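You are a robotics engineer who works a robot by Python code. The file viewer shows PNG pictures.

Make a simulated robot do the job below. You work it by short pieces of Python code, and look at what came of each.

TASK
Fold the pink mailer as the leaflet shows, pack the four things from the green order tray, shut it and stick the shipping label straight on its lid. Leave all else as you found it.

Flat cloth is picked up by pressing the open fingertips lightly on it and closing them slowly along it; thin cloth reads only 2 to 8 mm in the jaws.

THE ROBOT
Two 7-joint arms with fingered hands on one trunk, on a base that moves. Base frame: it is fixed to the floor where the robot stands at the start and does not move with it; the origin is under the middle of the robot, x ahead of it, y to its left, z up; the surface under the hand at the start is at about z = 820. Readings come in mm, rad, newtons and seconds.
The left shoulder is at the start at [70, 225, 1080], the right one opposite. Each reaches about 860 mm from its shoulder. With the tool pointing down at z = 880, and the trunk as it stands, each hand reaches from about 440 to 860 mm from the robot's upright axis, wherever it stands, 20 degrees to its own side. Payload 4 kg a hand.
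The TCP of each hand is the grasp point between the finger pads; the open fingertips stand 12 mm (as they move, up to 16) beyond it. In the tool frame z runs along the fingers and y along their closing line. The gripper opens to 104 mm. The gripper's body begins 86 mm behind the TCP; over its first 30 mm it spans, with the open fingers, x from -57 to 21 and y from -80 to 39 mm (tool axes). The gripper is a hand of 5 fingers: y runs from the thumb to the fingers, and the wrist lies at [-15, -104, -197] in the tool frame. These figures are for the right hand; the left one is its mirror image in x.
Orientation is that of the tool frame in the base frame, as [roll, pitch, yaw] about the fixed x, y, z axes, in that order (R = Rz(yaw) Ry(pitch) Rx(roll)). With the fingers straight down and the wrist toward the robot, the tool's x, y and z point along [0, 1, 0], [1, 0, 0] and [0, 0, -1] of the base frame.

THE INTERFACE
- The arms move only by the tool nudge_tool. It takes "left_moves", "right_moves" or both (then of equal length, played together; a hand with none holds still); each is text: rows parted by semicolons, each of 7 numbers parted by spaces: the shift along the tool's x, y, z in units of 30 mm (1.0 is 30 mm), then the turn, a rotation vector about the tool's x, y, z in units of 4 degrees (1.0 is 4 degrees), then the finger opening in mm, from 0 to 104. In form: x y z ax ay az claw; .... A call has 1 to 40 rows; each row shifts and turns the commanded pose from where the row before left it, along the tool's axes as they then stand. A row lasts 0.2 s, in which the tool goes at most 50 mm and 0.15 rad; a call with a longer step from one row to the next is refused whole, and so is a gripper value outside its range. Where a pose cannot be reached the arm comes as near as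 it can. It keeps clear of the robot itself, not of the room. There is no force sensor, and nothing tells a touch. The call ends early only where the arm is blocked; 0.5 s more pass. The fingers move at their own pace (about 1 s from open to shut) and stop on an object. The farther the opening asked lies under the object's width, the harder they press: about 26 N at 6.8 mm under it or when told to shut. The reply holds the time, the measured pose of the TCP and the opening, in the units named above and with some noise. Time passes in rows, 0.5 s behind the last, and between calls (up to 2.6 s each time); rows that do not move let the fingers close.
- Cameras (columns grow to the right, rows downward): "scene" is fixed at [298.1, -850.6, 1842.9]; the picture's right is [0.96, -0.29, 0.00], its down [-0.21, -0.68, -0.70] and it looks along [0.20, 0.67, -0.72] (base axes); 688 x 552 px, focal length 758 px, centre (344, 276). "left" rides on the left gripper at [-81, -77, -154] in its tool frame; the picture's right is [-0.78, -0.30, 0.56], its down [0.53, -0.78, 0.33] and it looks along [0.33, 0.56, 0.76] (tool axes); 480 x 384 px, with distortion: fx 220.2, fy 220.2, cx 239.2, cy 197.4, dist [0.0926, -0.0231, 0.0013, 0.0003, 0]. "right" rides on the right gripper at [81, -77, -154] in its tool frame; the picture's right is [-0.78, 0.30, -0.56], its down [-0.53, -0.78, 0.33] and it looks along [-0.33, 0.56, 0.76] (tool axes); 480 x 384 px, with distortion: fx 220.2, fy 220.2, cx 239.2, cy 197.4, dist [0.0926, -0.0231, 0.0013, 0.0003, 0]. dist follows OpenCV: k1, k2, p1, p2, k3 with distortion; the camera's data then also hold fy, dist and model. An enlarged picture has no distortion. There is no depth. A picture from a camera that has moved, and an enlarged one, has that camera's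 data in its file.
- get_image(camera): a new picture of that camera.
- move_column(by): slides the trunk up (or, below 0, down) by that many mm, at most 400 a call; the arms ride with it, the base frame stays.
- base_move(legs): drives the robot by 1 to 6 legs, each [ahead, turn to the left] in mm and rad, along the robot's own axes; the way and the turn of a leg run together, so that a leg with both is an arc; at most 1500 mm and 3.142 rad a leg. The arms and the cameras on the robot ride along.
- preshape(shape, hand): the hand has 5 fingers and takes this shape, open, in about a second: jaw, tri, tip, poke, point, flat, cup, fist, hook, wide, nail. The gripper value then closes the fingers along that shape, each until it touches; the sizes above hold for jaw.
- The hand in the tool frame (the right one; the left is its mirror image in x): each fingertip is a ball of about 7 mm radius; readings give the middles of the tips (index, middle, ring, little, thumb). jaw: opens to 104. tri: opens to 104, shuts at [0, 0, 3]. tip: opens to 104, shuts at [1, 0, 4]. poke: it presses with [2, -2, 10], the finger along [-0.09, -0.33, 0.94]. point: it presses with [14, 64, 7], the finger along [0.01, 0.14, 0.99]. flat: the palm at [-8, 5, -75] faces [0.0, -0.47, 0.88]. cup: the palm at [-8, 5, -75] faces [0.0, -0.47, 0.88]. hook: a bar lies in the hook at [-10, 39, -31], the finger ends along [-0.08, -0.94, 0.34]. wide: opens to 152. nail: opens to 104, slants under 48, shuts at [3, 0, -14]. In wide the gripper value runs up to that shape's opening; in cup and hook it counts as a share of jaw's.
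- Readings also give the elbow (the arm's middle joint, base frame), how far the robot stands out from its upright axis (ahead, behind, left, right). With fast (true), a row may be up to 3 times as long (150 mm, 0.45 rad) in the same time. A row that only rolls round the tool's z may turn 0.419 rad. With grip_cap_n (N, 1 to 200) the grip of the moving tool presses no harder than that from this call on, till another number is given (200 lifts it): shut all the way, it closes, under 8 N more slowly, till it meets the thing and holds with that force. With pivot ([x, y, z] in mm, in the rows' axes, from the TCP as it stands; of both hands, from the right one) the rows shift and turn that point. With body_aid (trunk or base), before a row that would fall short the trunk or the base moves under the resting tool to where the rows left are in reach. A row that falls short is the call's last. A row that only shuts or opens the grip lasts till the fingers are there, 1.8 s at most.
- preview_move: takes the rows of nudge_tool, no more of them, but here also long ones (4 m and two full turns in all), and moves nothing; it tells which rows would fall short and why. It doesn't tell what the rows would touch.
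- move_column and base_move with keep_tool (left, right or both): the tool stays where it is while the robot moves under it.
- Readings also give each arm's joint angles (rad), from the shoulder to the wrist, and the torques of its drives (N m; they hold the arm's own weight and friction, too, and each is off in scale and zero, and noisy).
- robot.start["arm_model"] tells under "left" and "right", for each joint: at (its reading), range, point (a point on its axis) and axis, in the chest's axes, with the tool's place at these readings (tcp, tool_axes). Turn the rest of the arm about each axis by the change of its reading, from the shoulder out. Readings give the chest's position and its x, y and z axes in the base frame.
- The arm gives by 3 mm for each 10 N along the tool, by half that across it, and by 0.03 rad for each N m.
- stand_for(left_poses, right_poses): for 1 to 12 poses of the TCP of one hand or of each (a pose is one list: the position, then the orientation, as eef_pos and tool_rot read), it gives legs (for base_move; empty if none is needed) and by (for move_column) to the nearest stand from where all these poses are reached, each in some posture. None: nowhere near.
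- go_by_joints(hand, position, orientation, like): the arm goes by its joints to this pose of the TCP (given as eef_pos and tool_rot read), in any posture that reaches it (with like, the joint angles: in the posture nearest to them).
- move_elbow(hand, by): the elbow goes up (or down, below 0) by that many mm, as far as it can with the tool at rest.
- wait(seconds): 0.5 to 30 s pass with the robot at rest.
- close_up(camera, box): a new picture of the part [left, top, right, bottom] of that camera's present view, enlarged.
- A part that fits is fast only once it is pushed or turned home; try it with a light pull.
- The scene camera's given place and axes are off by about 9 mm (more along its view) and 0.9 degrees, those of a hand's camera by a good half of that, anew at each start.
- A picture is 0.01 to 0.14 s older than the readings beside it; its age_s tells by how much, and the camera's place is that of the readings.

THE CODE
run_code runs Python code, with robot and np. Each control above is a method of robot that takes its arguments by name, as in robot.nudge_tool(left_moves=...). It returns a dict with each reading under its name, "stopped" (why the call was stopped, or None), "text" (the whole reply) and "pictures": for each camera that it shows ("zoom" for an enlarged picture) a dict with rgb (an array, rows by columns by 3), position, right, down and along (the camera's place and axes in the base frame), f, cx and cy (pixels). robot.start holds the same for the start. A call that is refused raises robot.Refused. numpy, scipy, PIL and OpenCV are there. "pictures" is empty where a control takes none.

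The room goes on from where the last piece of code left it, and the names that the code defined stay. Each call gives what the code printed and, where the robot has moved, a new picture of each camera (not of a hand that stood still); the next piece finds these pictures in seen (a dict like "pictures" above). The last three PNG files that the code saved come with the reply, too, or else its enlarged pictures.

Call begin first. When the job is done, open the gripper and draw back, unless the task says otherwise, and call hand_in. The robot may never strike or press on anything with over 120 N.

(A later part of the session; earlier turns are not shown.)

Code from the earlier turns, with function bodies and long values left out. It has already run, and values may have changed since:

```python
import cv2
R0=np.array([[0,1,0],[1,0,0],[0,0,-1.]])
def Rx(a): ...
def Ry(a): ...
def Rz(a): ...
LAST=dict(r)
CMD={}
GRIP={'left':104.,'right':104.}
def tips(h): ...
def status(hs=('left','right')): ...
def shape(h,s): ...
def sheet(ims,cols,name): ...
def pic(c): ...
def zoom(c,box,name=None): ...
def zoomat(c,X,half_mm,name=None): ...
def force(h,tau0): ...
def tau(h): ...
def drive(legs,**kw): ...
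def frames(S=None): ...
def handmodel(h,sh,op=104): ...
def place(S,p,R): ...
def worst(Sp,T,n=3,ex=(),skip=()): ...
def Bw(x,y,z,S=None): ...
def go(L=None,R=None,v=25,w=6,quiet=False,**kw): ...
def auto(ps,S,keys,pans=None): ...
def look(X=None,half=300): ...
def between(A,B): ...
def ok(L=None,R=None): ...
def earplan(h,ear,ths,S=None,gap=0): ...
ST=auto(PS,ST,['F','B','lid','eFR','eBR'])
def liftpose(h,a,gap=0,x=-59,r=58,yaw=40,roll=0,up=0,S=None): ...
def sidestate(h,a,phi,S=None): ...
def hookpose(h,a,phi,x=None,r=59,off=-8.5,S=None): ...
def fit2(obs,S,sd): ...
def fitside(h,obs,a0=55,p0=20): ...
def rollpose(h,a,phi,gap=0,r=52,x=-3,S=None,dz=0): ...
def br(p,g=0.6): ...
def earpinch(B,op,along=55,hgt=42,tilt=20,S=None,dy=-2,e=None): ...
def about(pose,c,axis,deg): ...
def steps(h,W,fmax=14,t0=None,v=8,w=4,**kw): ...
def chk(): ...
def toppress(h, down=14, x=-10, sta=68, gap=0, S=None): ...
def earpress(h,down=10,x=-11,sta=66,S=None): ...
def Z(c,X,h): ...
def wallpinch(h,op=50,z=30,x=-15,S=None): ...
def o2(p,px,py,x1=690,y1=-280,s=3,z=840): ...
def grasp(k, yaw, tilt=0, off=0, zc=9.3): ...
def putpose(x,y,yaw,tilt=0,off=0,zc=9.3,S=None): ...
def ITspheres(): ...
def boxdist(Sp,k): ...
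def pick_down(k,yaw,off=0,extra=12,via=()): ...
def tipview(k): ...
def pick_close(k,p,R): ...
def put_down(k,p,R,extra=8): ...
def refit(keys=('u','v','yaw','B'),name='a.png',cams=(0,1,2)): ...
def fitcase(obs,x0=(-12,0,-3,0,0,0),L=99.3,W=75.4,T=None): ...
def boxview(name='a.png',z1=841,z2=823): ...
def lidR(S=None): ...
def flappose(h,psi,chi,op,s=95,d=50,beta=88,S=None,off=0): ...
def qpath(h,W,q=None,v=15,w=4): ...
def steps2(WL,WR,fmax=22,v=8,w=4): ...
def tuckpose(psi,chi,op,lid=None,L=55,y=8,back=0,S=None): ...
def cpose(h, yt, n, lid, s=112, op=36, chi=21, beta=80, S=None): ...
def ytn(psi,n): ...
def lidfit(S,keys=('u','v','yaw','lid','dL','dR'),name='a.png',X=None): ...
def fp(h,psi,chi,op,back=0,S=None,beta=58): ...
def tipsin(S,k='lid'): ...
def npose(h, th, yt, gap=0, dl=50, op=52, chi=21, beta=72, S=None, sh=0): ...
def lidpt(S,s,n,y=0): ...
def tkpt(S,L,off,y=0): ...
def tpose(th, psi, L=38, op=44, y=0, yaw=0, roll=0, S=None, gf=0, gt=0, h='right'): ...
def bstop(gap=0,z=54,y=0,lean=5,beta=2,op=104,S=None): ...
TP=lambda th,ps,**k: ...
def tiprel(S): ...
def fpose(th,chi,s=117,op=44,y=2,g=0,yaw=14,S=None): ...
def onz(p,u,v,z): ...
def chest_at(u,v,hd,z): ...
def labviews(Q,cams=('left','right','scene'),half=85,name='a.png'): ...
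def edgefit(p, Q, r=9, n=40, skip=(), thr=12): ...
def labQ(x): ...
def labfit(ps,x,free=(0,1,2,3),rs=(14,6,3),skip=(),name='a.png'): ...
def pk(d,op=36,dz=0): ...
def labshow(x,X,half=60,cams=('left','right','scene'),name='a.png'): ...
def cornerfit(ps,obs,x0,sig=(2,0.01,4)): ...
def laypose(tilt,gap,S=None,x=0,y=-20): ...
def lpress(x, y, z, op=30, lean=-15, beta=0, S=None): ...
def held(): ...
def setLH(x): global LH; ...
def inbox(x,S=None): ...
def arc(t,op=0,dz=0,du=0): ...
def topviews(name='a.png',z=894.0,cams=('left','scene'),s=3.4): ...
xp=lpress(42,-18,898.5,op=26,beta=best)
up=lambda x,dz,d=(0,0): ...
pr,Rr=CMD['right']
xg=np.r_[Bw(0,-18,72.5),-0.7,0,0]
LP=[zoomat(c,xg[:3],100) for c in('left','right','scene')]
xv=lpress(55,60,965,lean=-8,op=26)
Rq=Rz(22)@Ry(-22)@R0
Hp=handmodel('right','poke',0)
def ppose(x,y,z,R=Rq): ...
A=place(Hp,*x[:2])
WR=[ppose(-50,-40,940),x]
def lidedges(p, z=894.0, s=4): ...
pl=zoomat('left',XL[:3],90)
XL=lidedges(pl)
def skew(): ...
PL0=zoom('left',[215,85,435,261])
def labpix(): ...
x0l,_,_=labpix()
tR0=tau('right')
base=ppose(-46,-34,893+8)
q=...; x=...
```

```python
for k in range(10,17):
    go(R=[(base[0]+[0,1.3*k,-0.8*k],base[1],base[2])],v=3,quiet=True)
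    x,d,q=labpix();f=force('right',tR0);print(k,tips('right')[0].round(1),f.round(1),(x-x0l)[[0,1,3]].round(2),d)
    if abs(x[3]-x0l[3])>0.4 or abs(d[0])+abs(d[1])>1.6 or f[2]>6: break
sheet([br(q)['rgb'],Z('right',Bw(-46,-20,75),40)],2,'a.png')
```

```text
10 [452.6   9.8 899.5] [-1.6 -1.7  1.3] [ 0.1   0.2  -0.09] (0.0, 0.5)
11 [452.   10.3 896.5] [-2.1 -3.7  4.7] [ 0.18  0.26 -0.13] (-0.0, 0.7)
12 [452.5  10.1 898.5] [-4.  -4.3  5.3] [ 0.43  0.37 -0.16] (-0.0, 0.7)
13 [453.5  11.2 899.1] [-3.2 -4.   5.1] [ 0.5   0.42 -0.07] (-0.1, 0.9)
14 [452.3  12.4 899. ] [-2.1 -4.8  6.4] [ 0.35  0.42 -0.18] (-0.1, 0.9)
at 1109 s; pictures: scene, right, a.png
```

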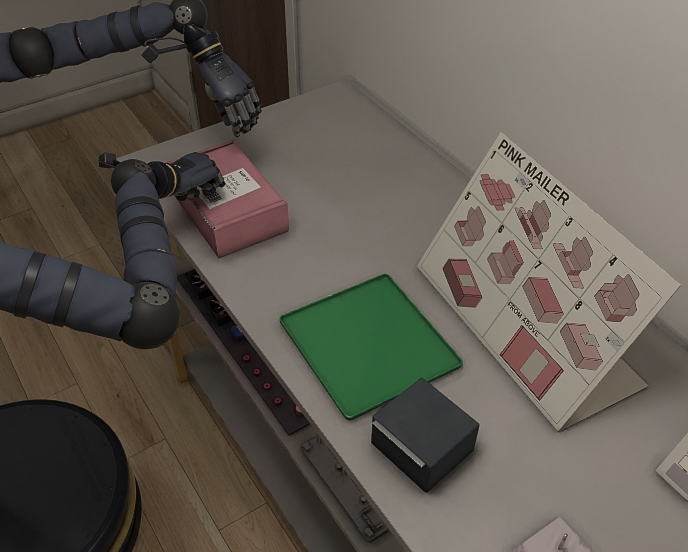

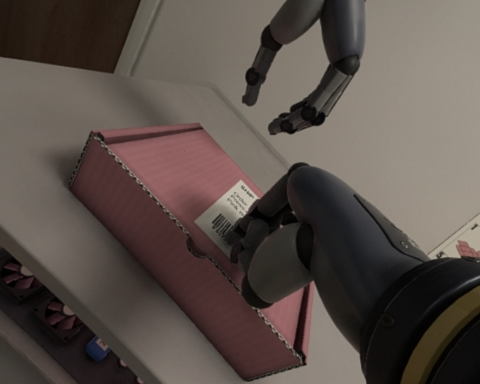

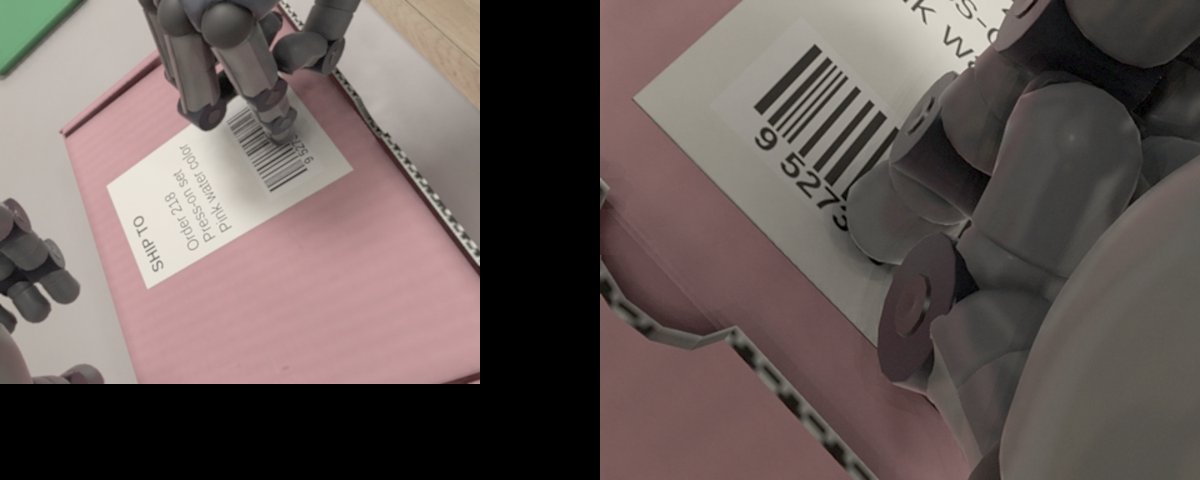

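```python
pc,Rc_=CMD['right']
for k in range(1,5):
    go(R=[(pc+[0,1.5*k,0],Rc_,base[2])],v=3,quiet=True)
    x,d,q=labpix();f=force('right',tR0);print(k,tips('right')[0].round(1),f.round(1),(x-x0l)[[0,1,3]].round(2),d)
    if abs(x[3]-x0l[3])>1.9 or abs(d[0])+abs(d[1])>5: break
sheet([br(q)['rgb'],Z('right',Bw(-46,-15,75),40)],2,'a.png')
```

```text
1 [453.8  14.8 899.9] [-2.9 -5.   6.5] [ 0.53  0.51 -0.1 ] (-0.0, 1.0)
2 [452.3  16.1 898.9] [-1.5 -4.9  7.3] [ 0.67  0.69 -0.15] (-0.2, 1.5)
3 [452.7  18.  896.9] [-3.6 -5.4  6.5] [ 0.4   0.35 -0.14] (-0.1, 0.9)
4 [452.8  19.5 897.8] [-3.  -5.2  6.6] [ 0.43  0.45 -0.13] (-0.0, 0.9)
at 1112 s; pictures: scene, right, a.png
```

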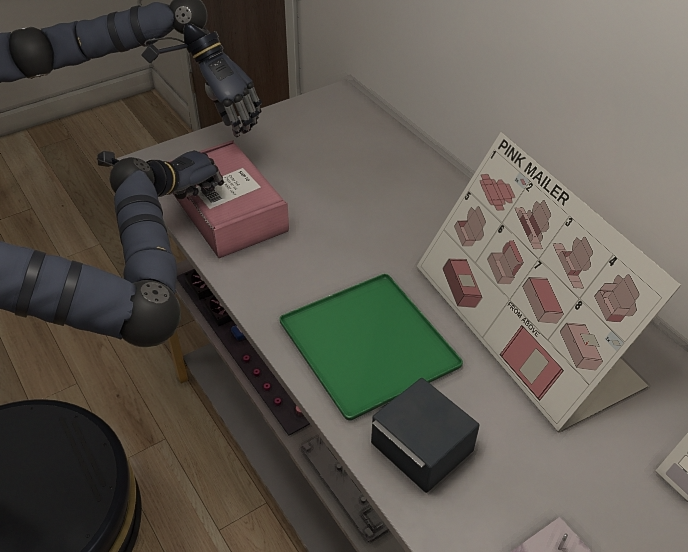

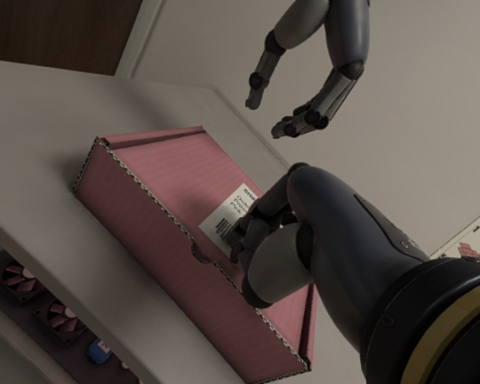

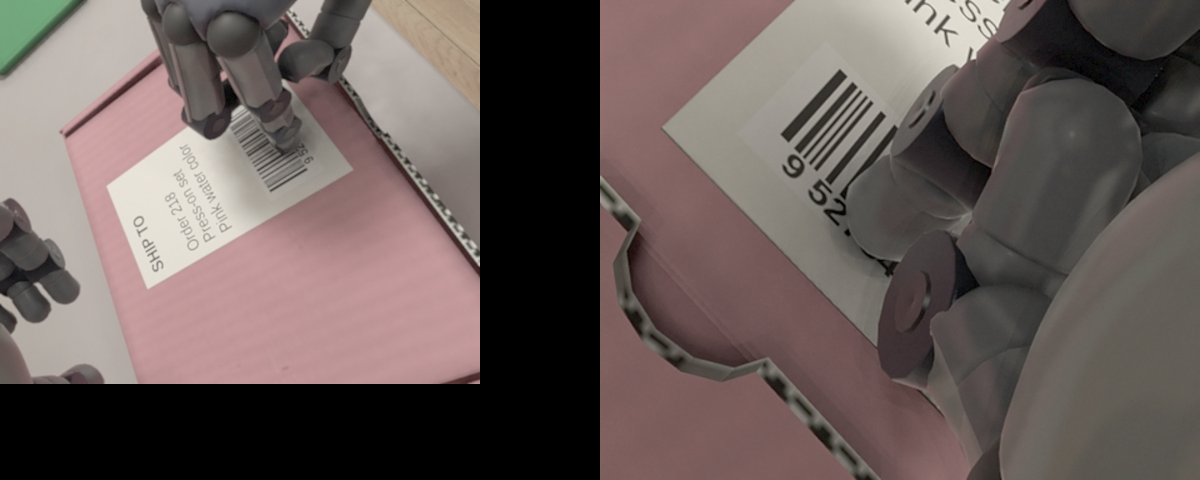

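```python
go(R=[(CMD['right'][0]+[0,0,12],Rc_,base[2])],v=6,quiet=True)
WL=[(np.array([520,190,1010.]),Rx(-15)@Rz(-70)@R0,26)];ok(L=WL);go(L=WL,v=14,w=4,quiet=True)
def press(x,y,F=8):
    zs=891.5+(x+46)/92*2.2
    go(R=[ppose(x,y,zs+11)],v=12,quiet=True);go(R=[ppose(x,y,zs+5)],v=4,quiet=True);t0=tau('right')
    for d in(0,-2,-3.2,-4.4,-5.6,-6.8):
        go(R=[ppose(x,y,zs+d)],v=3,quiet=True);f=force('right',t0)
        if f[2]>=F: break
    robot.wait(seconds=0.6);print((x,y),d,f.round(1),tips('right')[0].round(1))
    go(R=[ppose(x,y,zs+11)],v=8,quiet=True)
PTS=[(0,-20),(23,-20),(46,-20),(46,6),(23,6),(0,6),(-23,6),(-46,6)]
ok(R=[ppose(x,y,903) for x,y in PTS])
for x,y in PTS: press(x,y)
```

```text
(0, -20) -5.6 [-0.  -2.1  9.2] [499.7   8.1 899.3]
(23, -20) -3.2 [-3.9 -2.   9.1] [520.5   8.3 901.1]
(46, -20) -4.4 [-4.7 -2.4 10. ] [542.    8.4 900.7]
(46, 6) -5.6 [ 0.  -1.9 10.6] [545.6  33.8 898.9]
(23, 6) -5.6 [ 0.1 -0.8  9.3] [521.9  35.2 901. ]
(0, 6) -4.4 [-0.7 -0.8  8.6] [500.4  36.2 898.4]
(-23, 6) -3.2 [-1.3 -2.5  8.5] [477.2  36.6 901. ]
(-46, 6) -4.4 [-0.6 -2.   9.1] [454.7  38.5 897.8]
at 1160 s; pictures: scene, right, left
```

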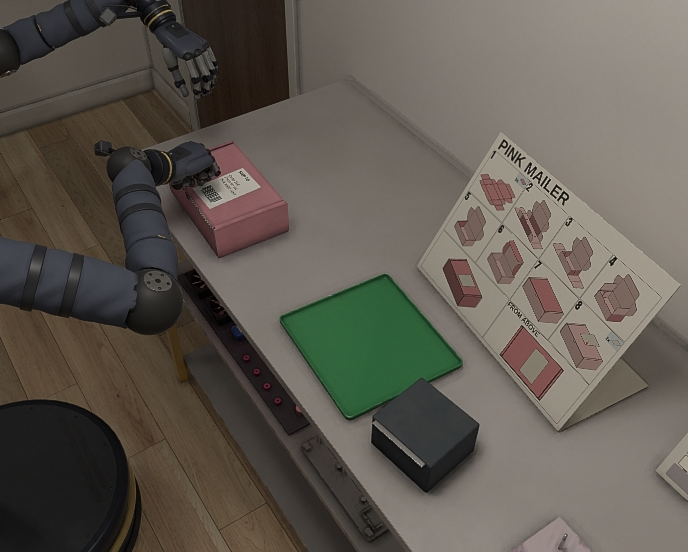

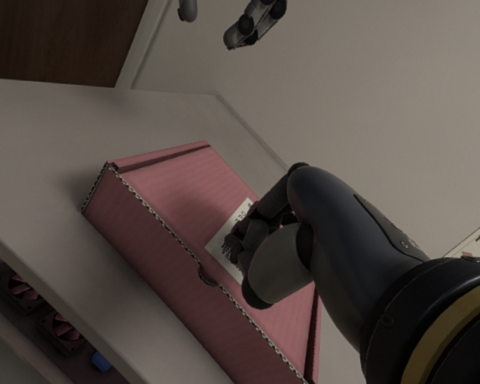

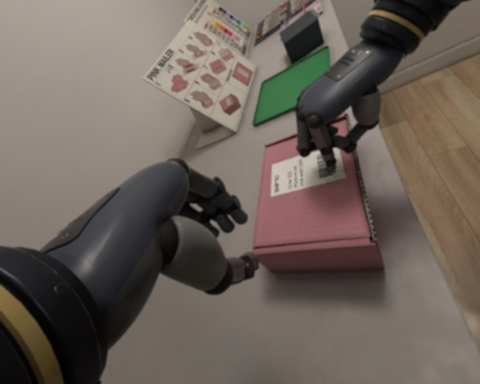

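```python
PTS=[(-23,-20),(46,-44),(23,-45),(0,-46),(-23,-47),(-46,-48),(-46,-20)]
ok(R=[ppose(x,y,903) for x,y in PTS])
for x,y in PTS: press(x,y)
WR=[ppose(-50,-25,945),(np.array([410,-130,975.]),Rz(20)@Ry(-30)@R0,GRIP['right'])];ok(R=WR);go(R=WR,v=14,w=4,quiet=True)
t_a=LAST['clock']
ZA=[zoomat('right',Bw(-72,0,70),30),zoomat('left',Bw(-70,110,70),30),zoomat('right',Bw(-70,-110,70),30)]
robot.wait(seconds=25)
ZB=[zoomat('right',Bw(-72,0,70),30),zoomat('left',Bw(-70,110,70),30),zoomat('right',Bw(-70,-110,70),30)]
sheet([br(p)['rgb'] for p in ZA+ZB],3,'a.png')
```

```text
(-23, -20) -3.2 [-4.6 -4.  10.1] [476.   10.7 898.7]
(46, -44) -5.6 [-0.7  0.1  8.8] [546.7 -13.5 900.9]
(23, -45) -4.4 [-0.6  0.1  8.6] [523.6 -13.9 900.5]
(0, -46) -4.4 [-3.8 -0.5  9.6] [500.4 -13.9 899.9]
(-23, -47) -3.2 [-1.  -1.5  8.1] [478.  -16.2 900.1]
(-46, -48) -6.8 [ 0.1 -0.1  9.8] [455.6 -18.2 898.5]
(-46, -20) -2 [-0.8 -1.7  8. ] [458.1  10.5 898.9]
at 1225 s; pictures: scene, right, a.png
```

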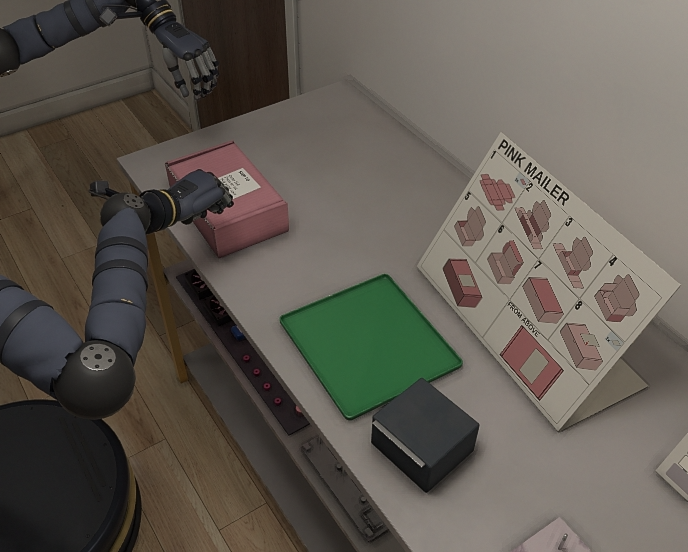

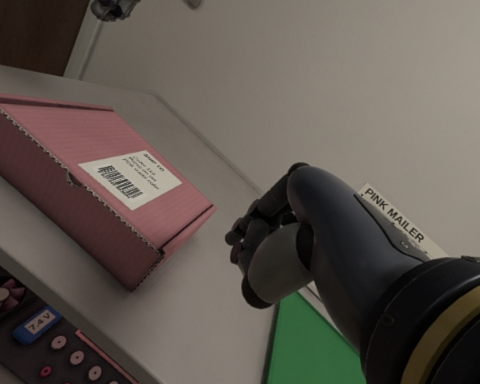

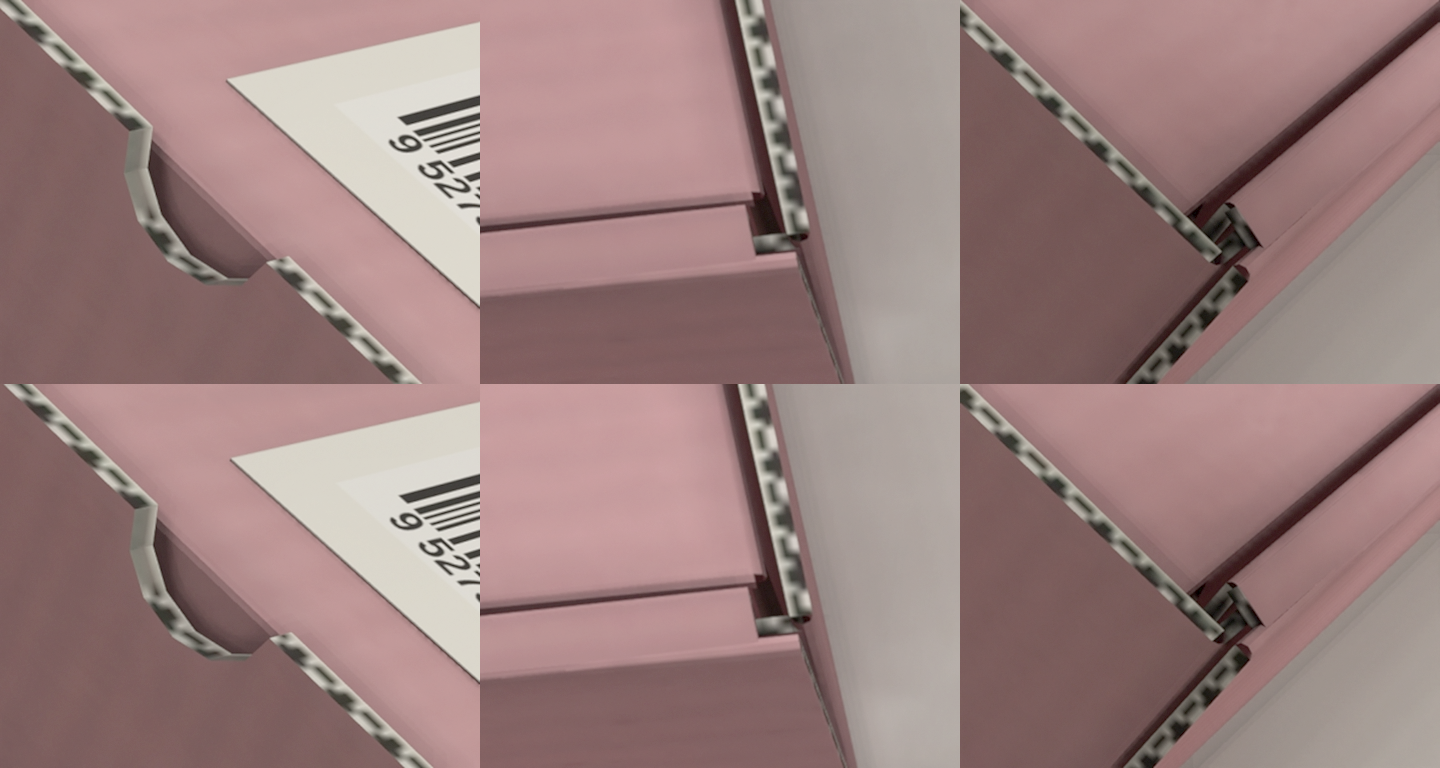

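```python
WR=[ppose(-20,-25,940),ppose(0,-20,903)];ok(R=WR);go(R=WR,v=14,w=4,quiet=True)
go(R=[ppose(0,-20,897.5)],v=4,quiet=True);t0=tau('right')
for d in(-2,-4,-5.5,-7,-8.5):
    go(R=[ppose(0,-20,892.6+d)],v=3,quiet=True);f=force('right',t0);print(d,f.round(1),tips('right')[0].round(1))
    if f[2]>=14: break
robot.wait(seconds=1.5)
WR=[ppose(0,-20,915),ppose(-20,-40,960),(np.array([430,-110,1050.]),Rz(10)@Ry(-5)@R0,GRIP['right'])];ok(R=WR);go(R=WR,v=12,w=4,quiet=True)
shape('right','jaw')
WR=[(np.array([420,-215,1040.]),Rx(25)@Rz(10)@Ry(-10)@R0,90)];WL=[(np.array([520,200,1030.]),CMD['left'][1],90)]
ok(WL,WR);go(WL,WR,v=14,w=4,quiet=True)
ps,ims=topviews(cams=('left','scene'),z=893.5)
PS=look(Bw(0,0,60),190);S=auto(PS,ST,['u','v','yaw','lid','B'],pans=['base','F','B','lid','SL','SR','tL','tR'])
xg=np.array([497,11,893.5,1.3,0,0]);LP=[zoomat(c,xg[:3],100) for c in('left','right','scene')]
for p in LP: xh=labfit([p],xg,free=range(6),rs=(14,6,3),name=None)
a=robot.start['pictures']['scene']['rgb'];b_=pic('scene')['rgb'];sheet([a,b_],2,'b.png')
```

```text
-2 [-1.  -0.3  4.3] [503.9  10.5 899.3]
-4 [1.5 2.  5.9] [503.5  10.3 899.2]
-5.5 [-1.2 -0.2  8.5] [503.8  10.4 899.2]
-7 [-1.1 -0.3  9.8] [504.1  10.5 899.2]
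-8.5 [-1.5 -2.  12.7] [503.8  10.4 899.1]
right jaw 95.7 [[5.8, 56.1, 4.2], [-11.3, 52.1, 4.4], [-26.7, 52.9, 1.7], [-42.7, 47.5, -14.8], [0.3, -56.0, 2.3]] []
{'u': 498.8, 'v': 29.5, 'yaw': -1.0, 'lid': 92.1, 'B': 89.3}
label [497.2  10.8 890.1   1.2  -1.5  -0.1] n [160] med res 0.24
label [496.9  12.7 891.9   1.1  -1.7  -0.3] n [160] med res 0.01
label [496.4  12.7 894.8  -3.6   0.2  -0.2] n [9] med res 0.39
at 1242 s; pictures: scene, right, left, a.png, b.png
```

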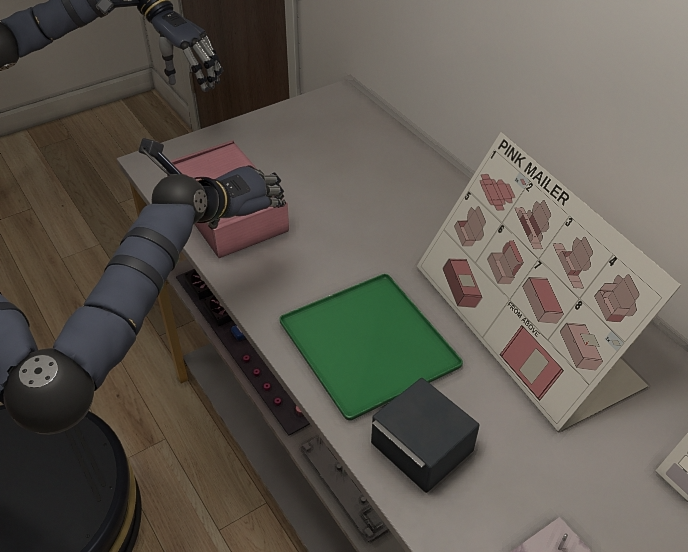

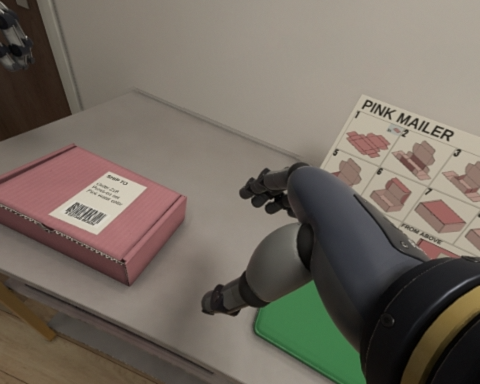

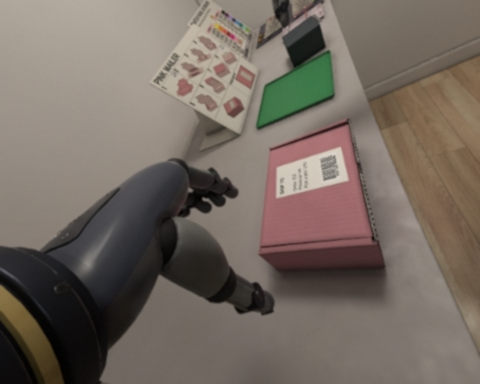

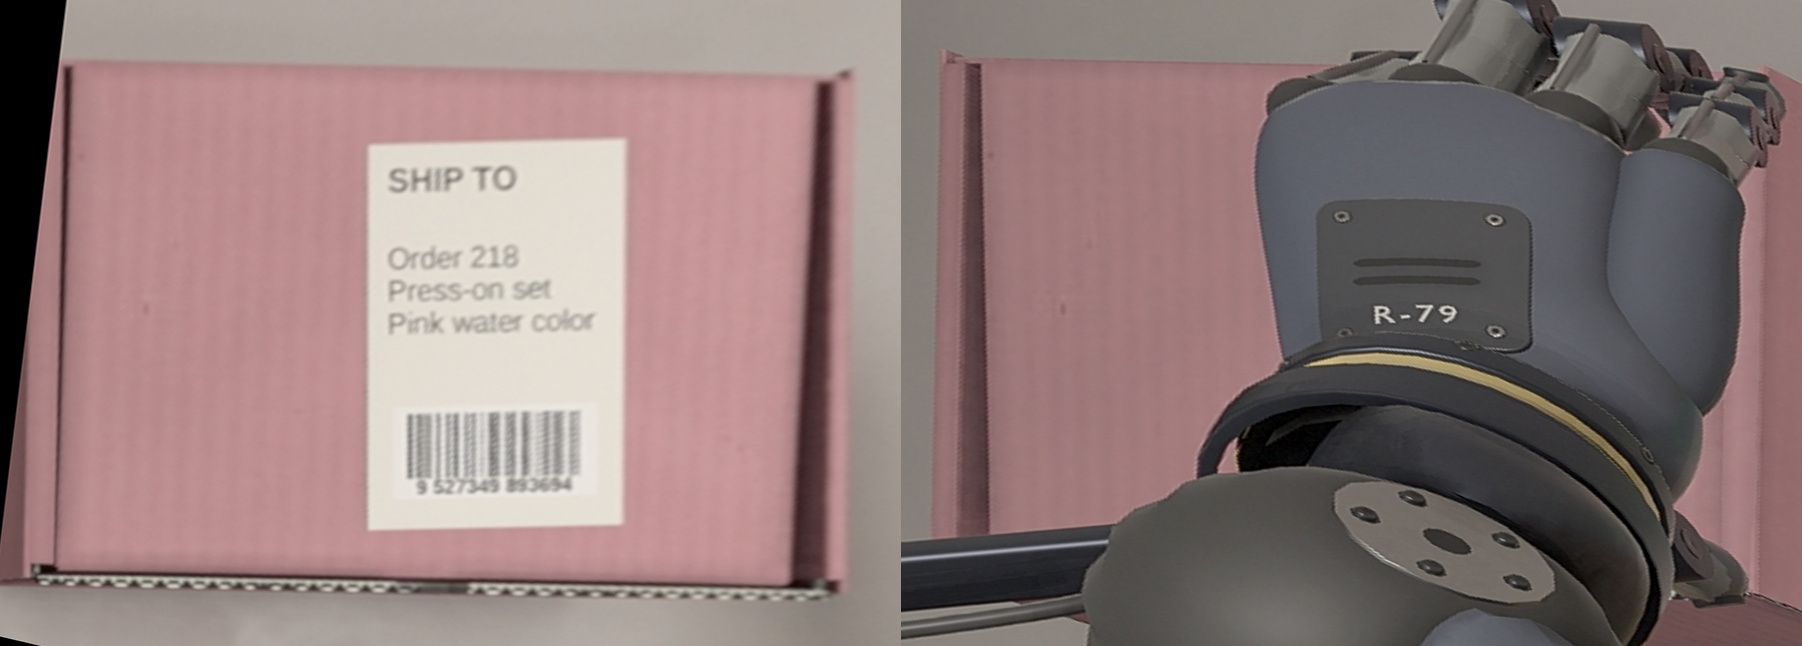

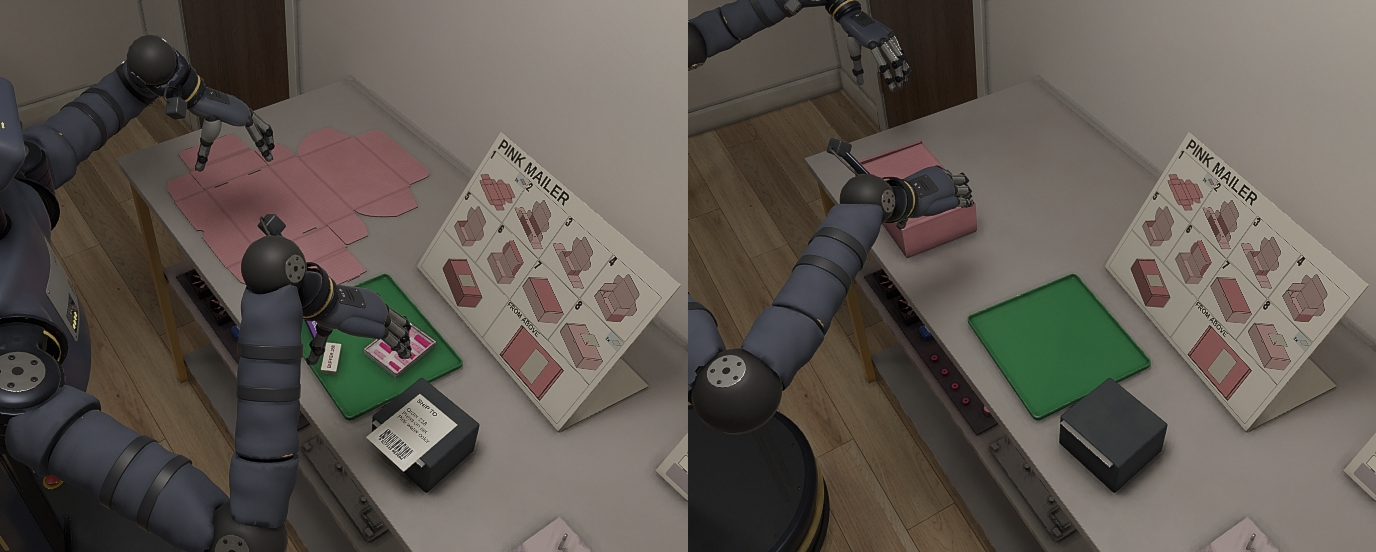

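```python
go([(np.array([490,230,1050.]),CMD['left'][1],100)],[(np.array([430,-230,1050.]),CMD['right'][1],100)],v=14,quiet=True)
drive([[-130,0]]);robot.wait(seconds=5)
p=zoomat('scene',Bw(0,0,45),170);sheet([br(p,.75)['rgb']],1,'a.png');status()
```

```text
[] None [-249.735   27.482] 0.586592940741543
left pos [ 363.1  225.7 1048.9] err [-0.  0.  0.] ang 0.0 open 99.6 jaw q [ 1.18  0.69 -0.72  1.28  1.77 -1.44 -0.73]
right pos [ 309.6 -231.3 1048.8] err [ 0.8 -0.3  0.4] ang 0.0 open 97.3 jaw q [ 1.18  1.32 -1.06  2.    1.35 -0.78  0.75]
at 1251 s; pictures: scene, right, left, a.png
```

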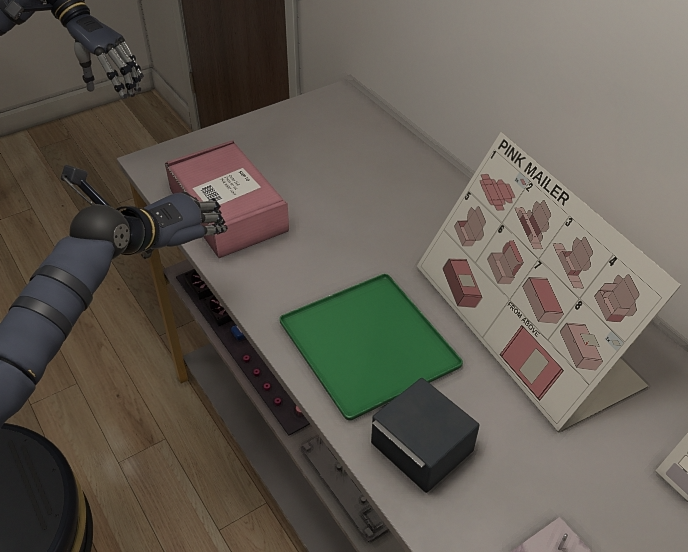

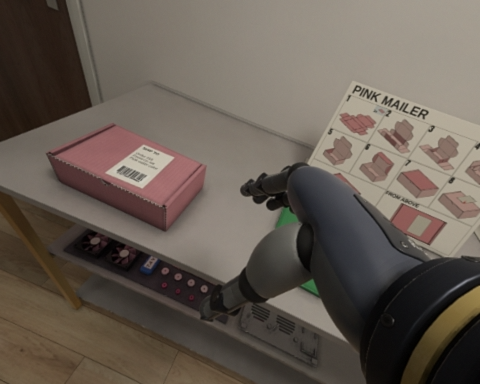

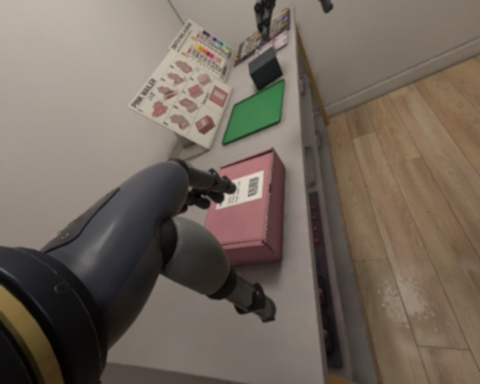

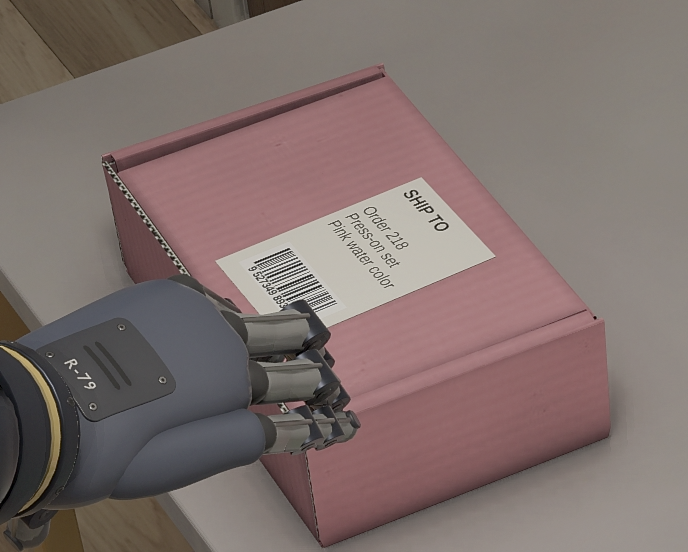

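Request:
hand_in()

```text
Handed in.
```

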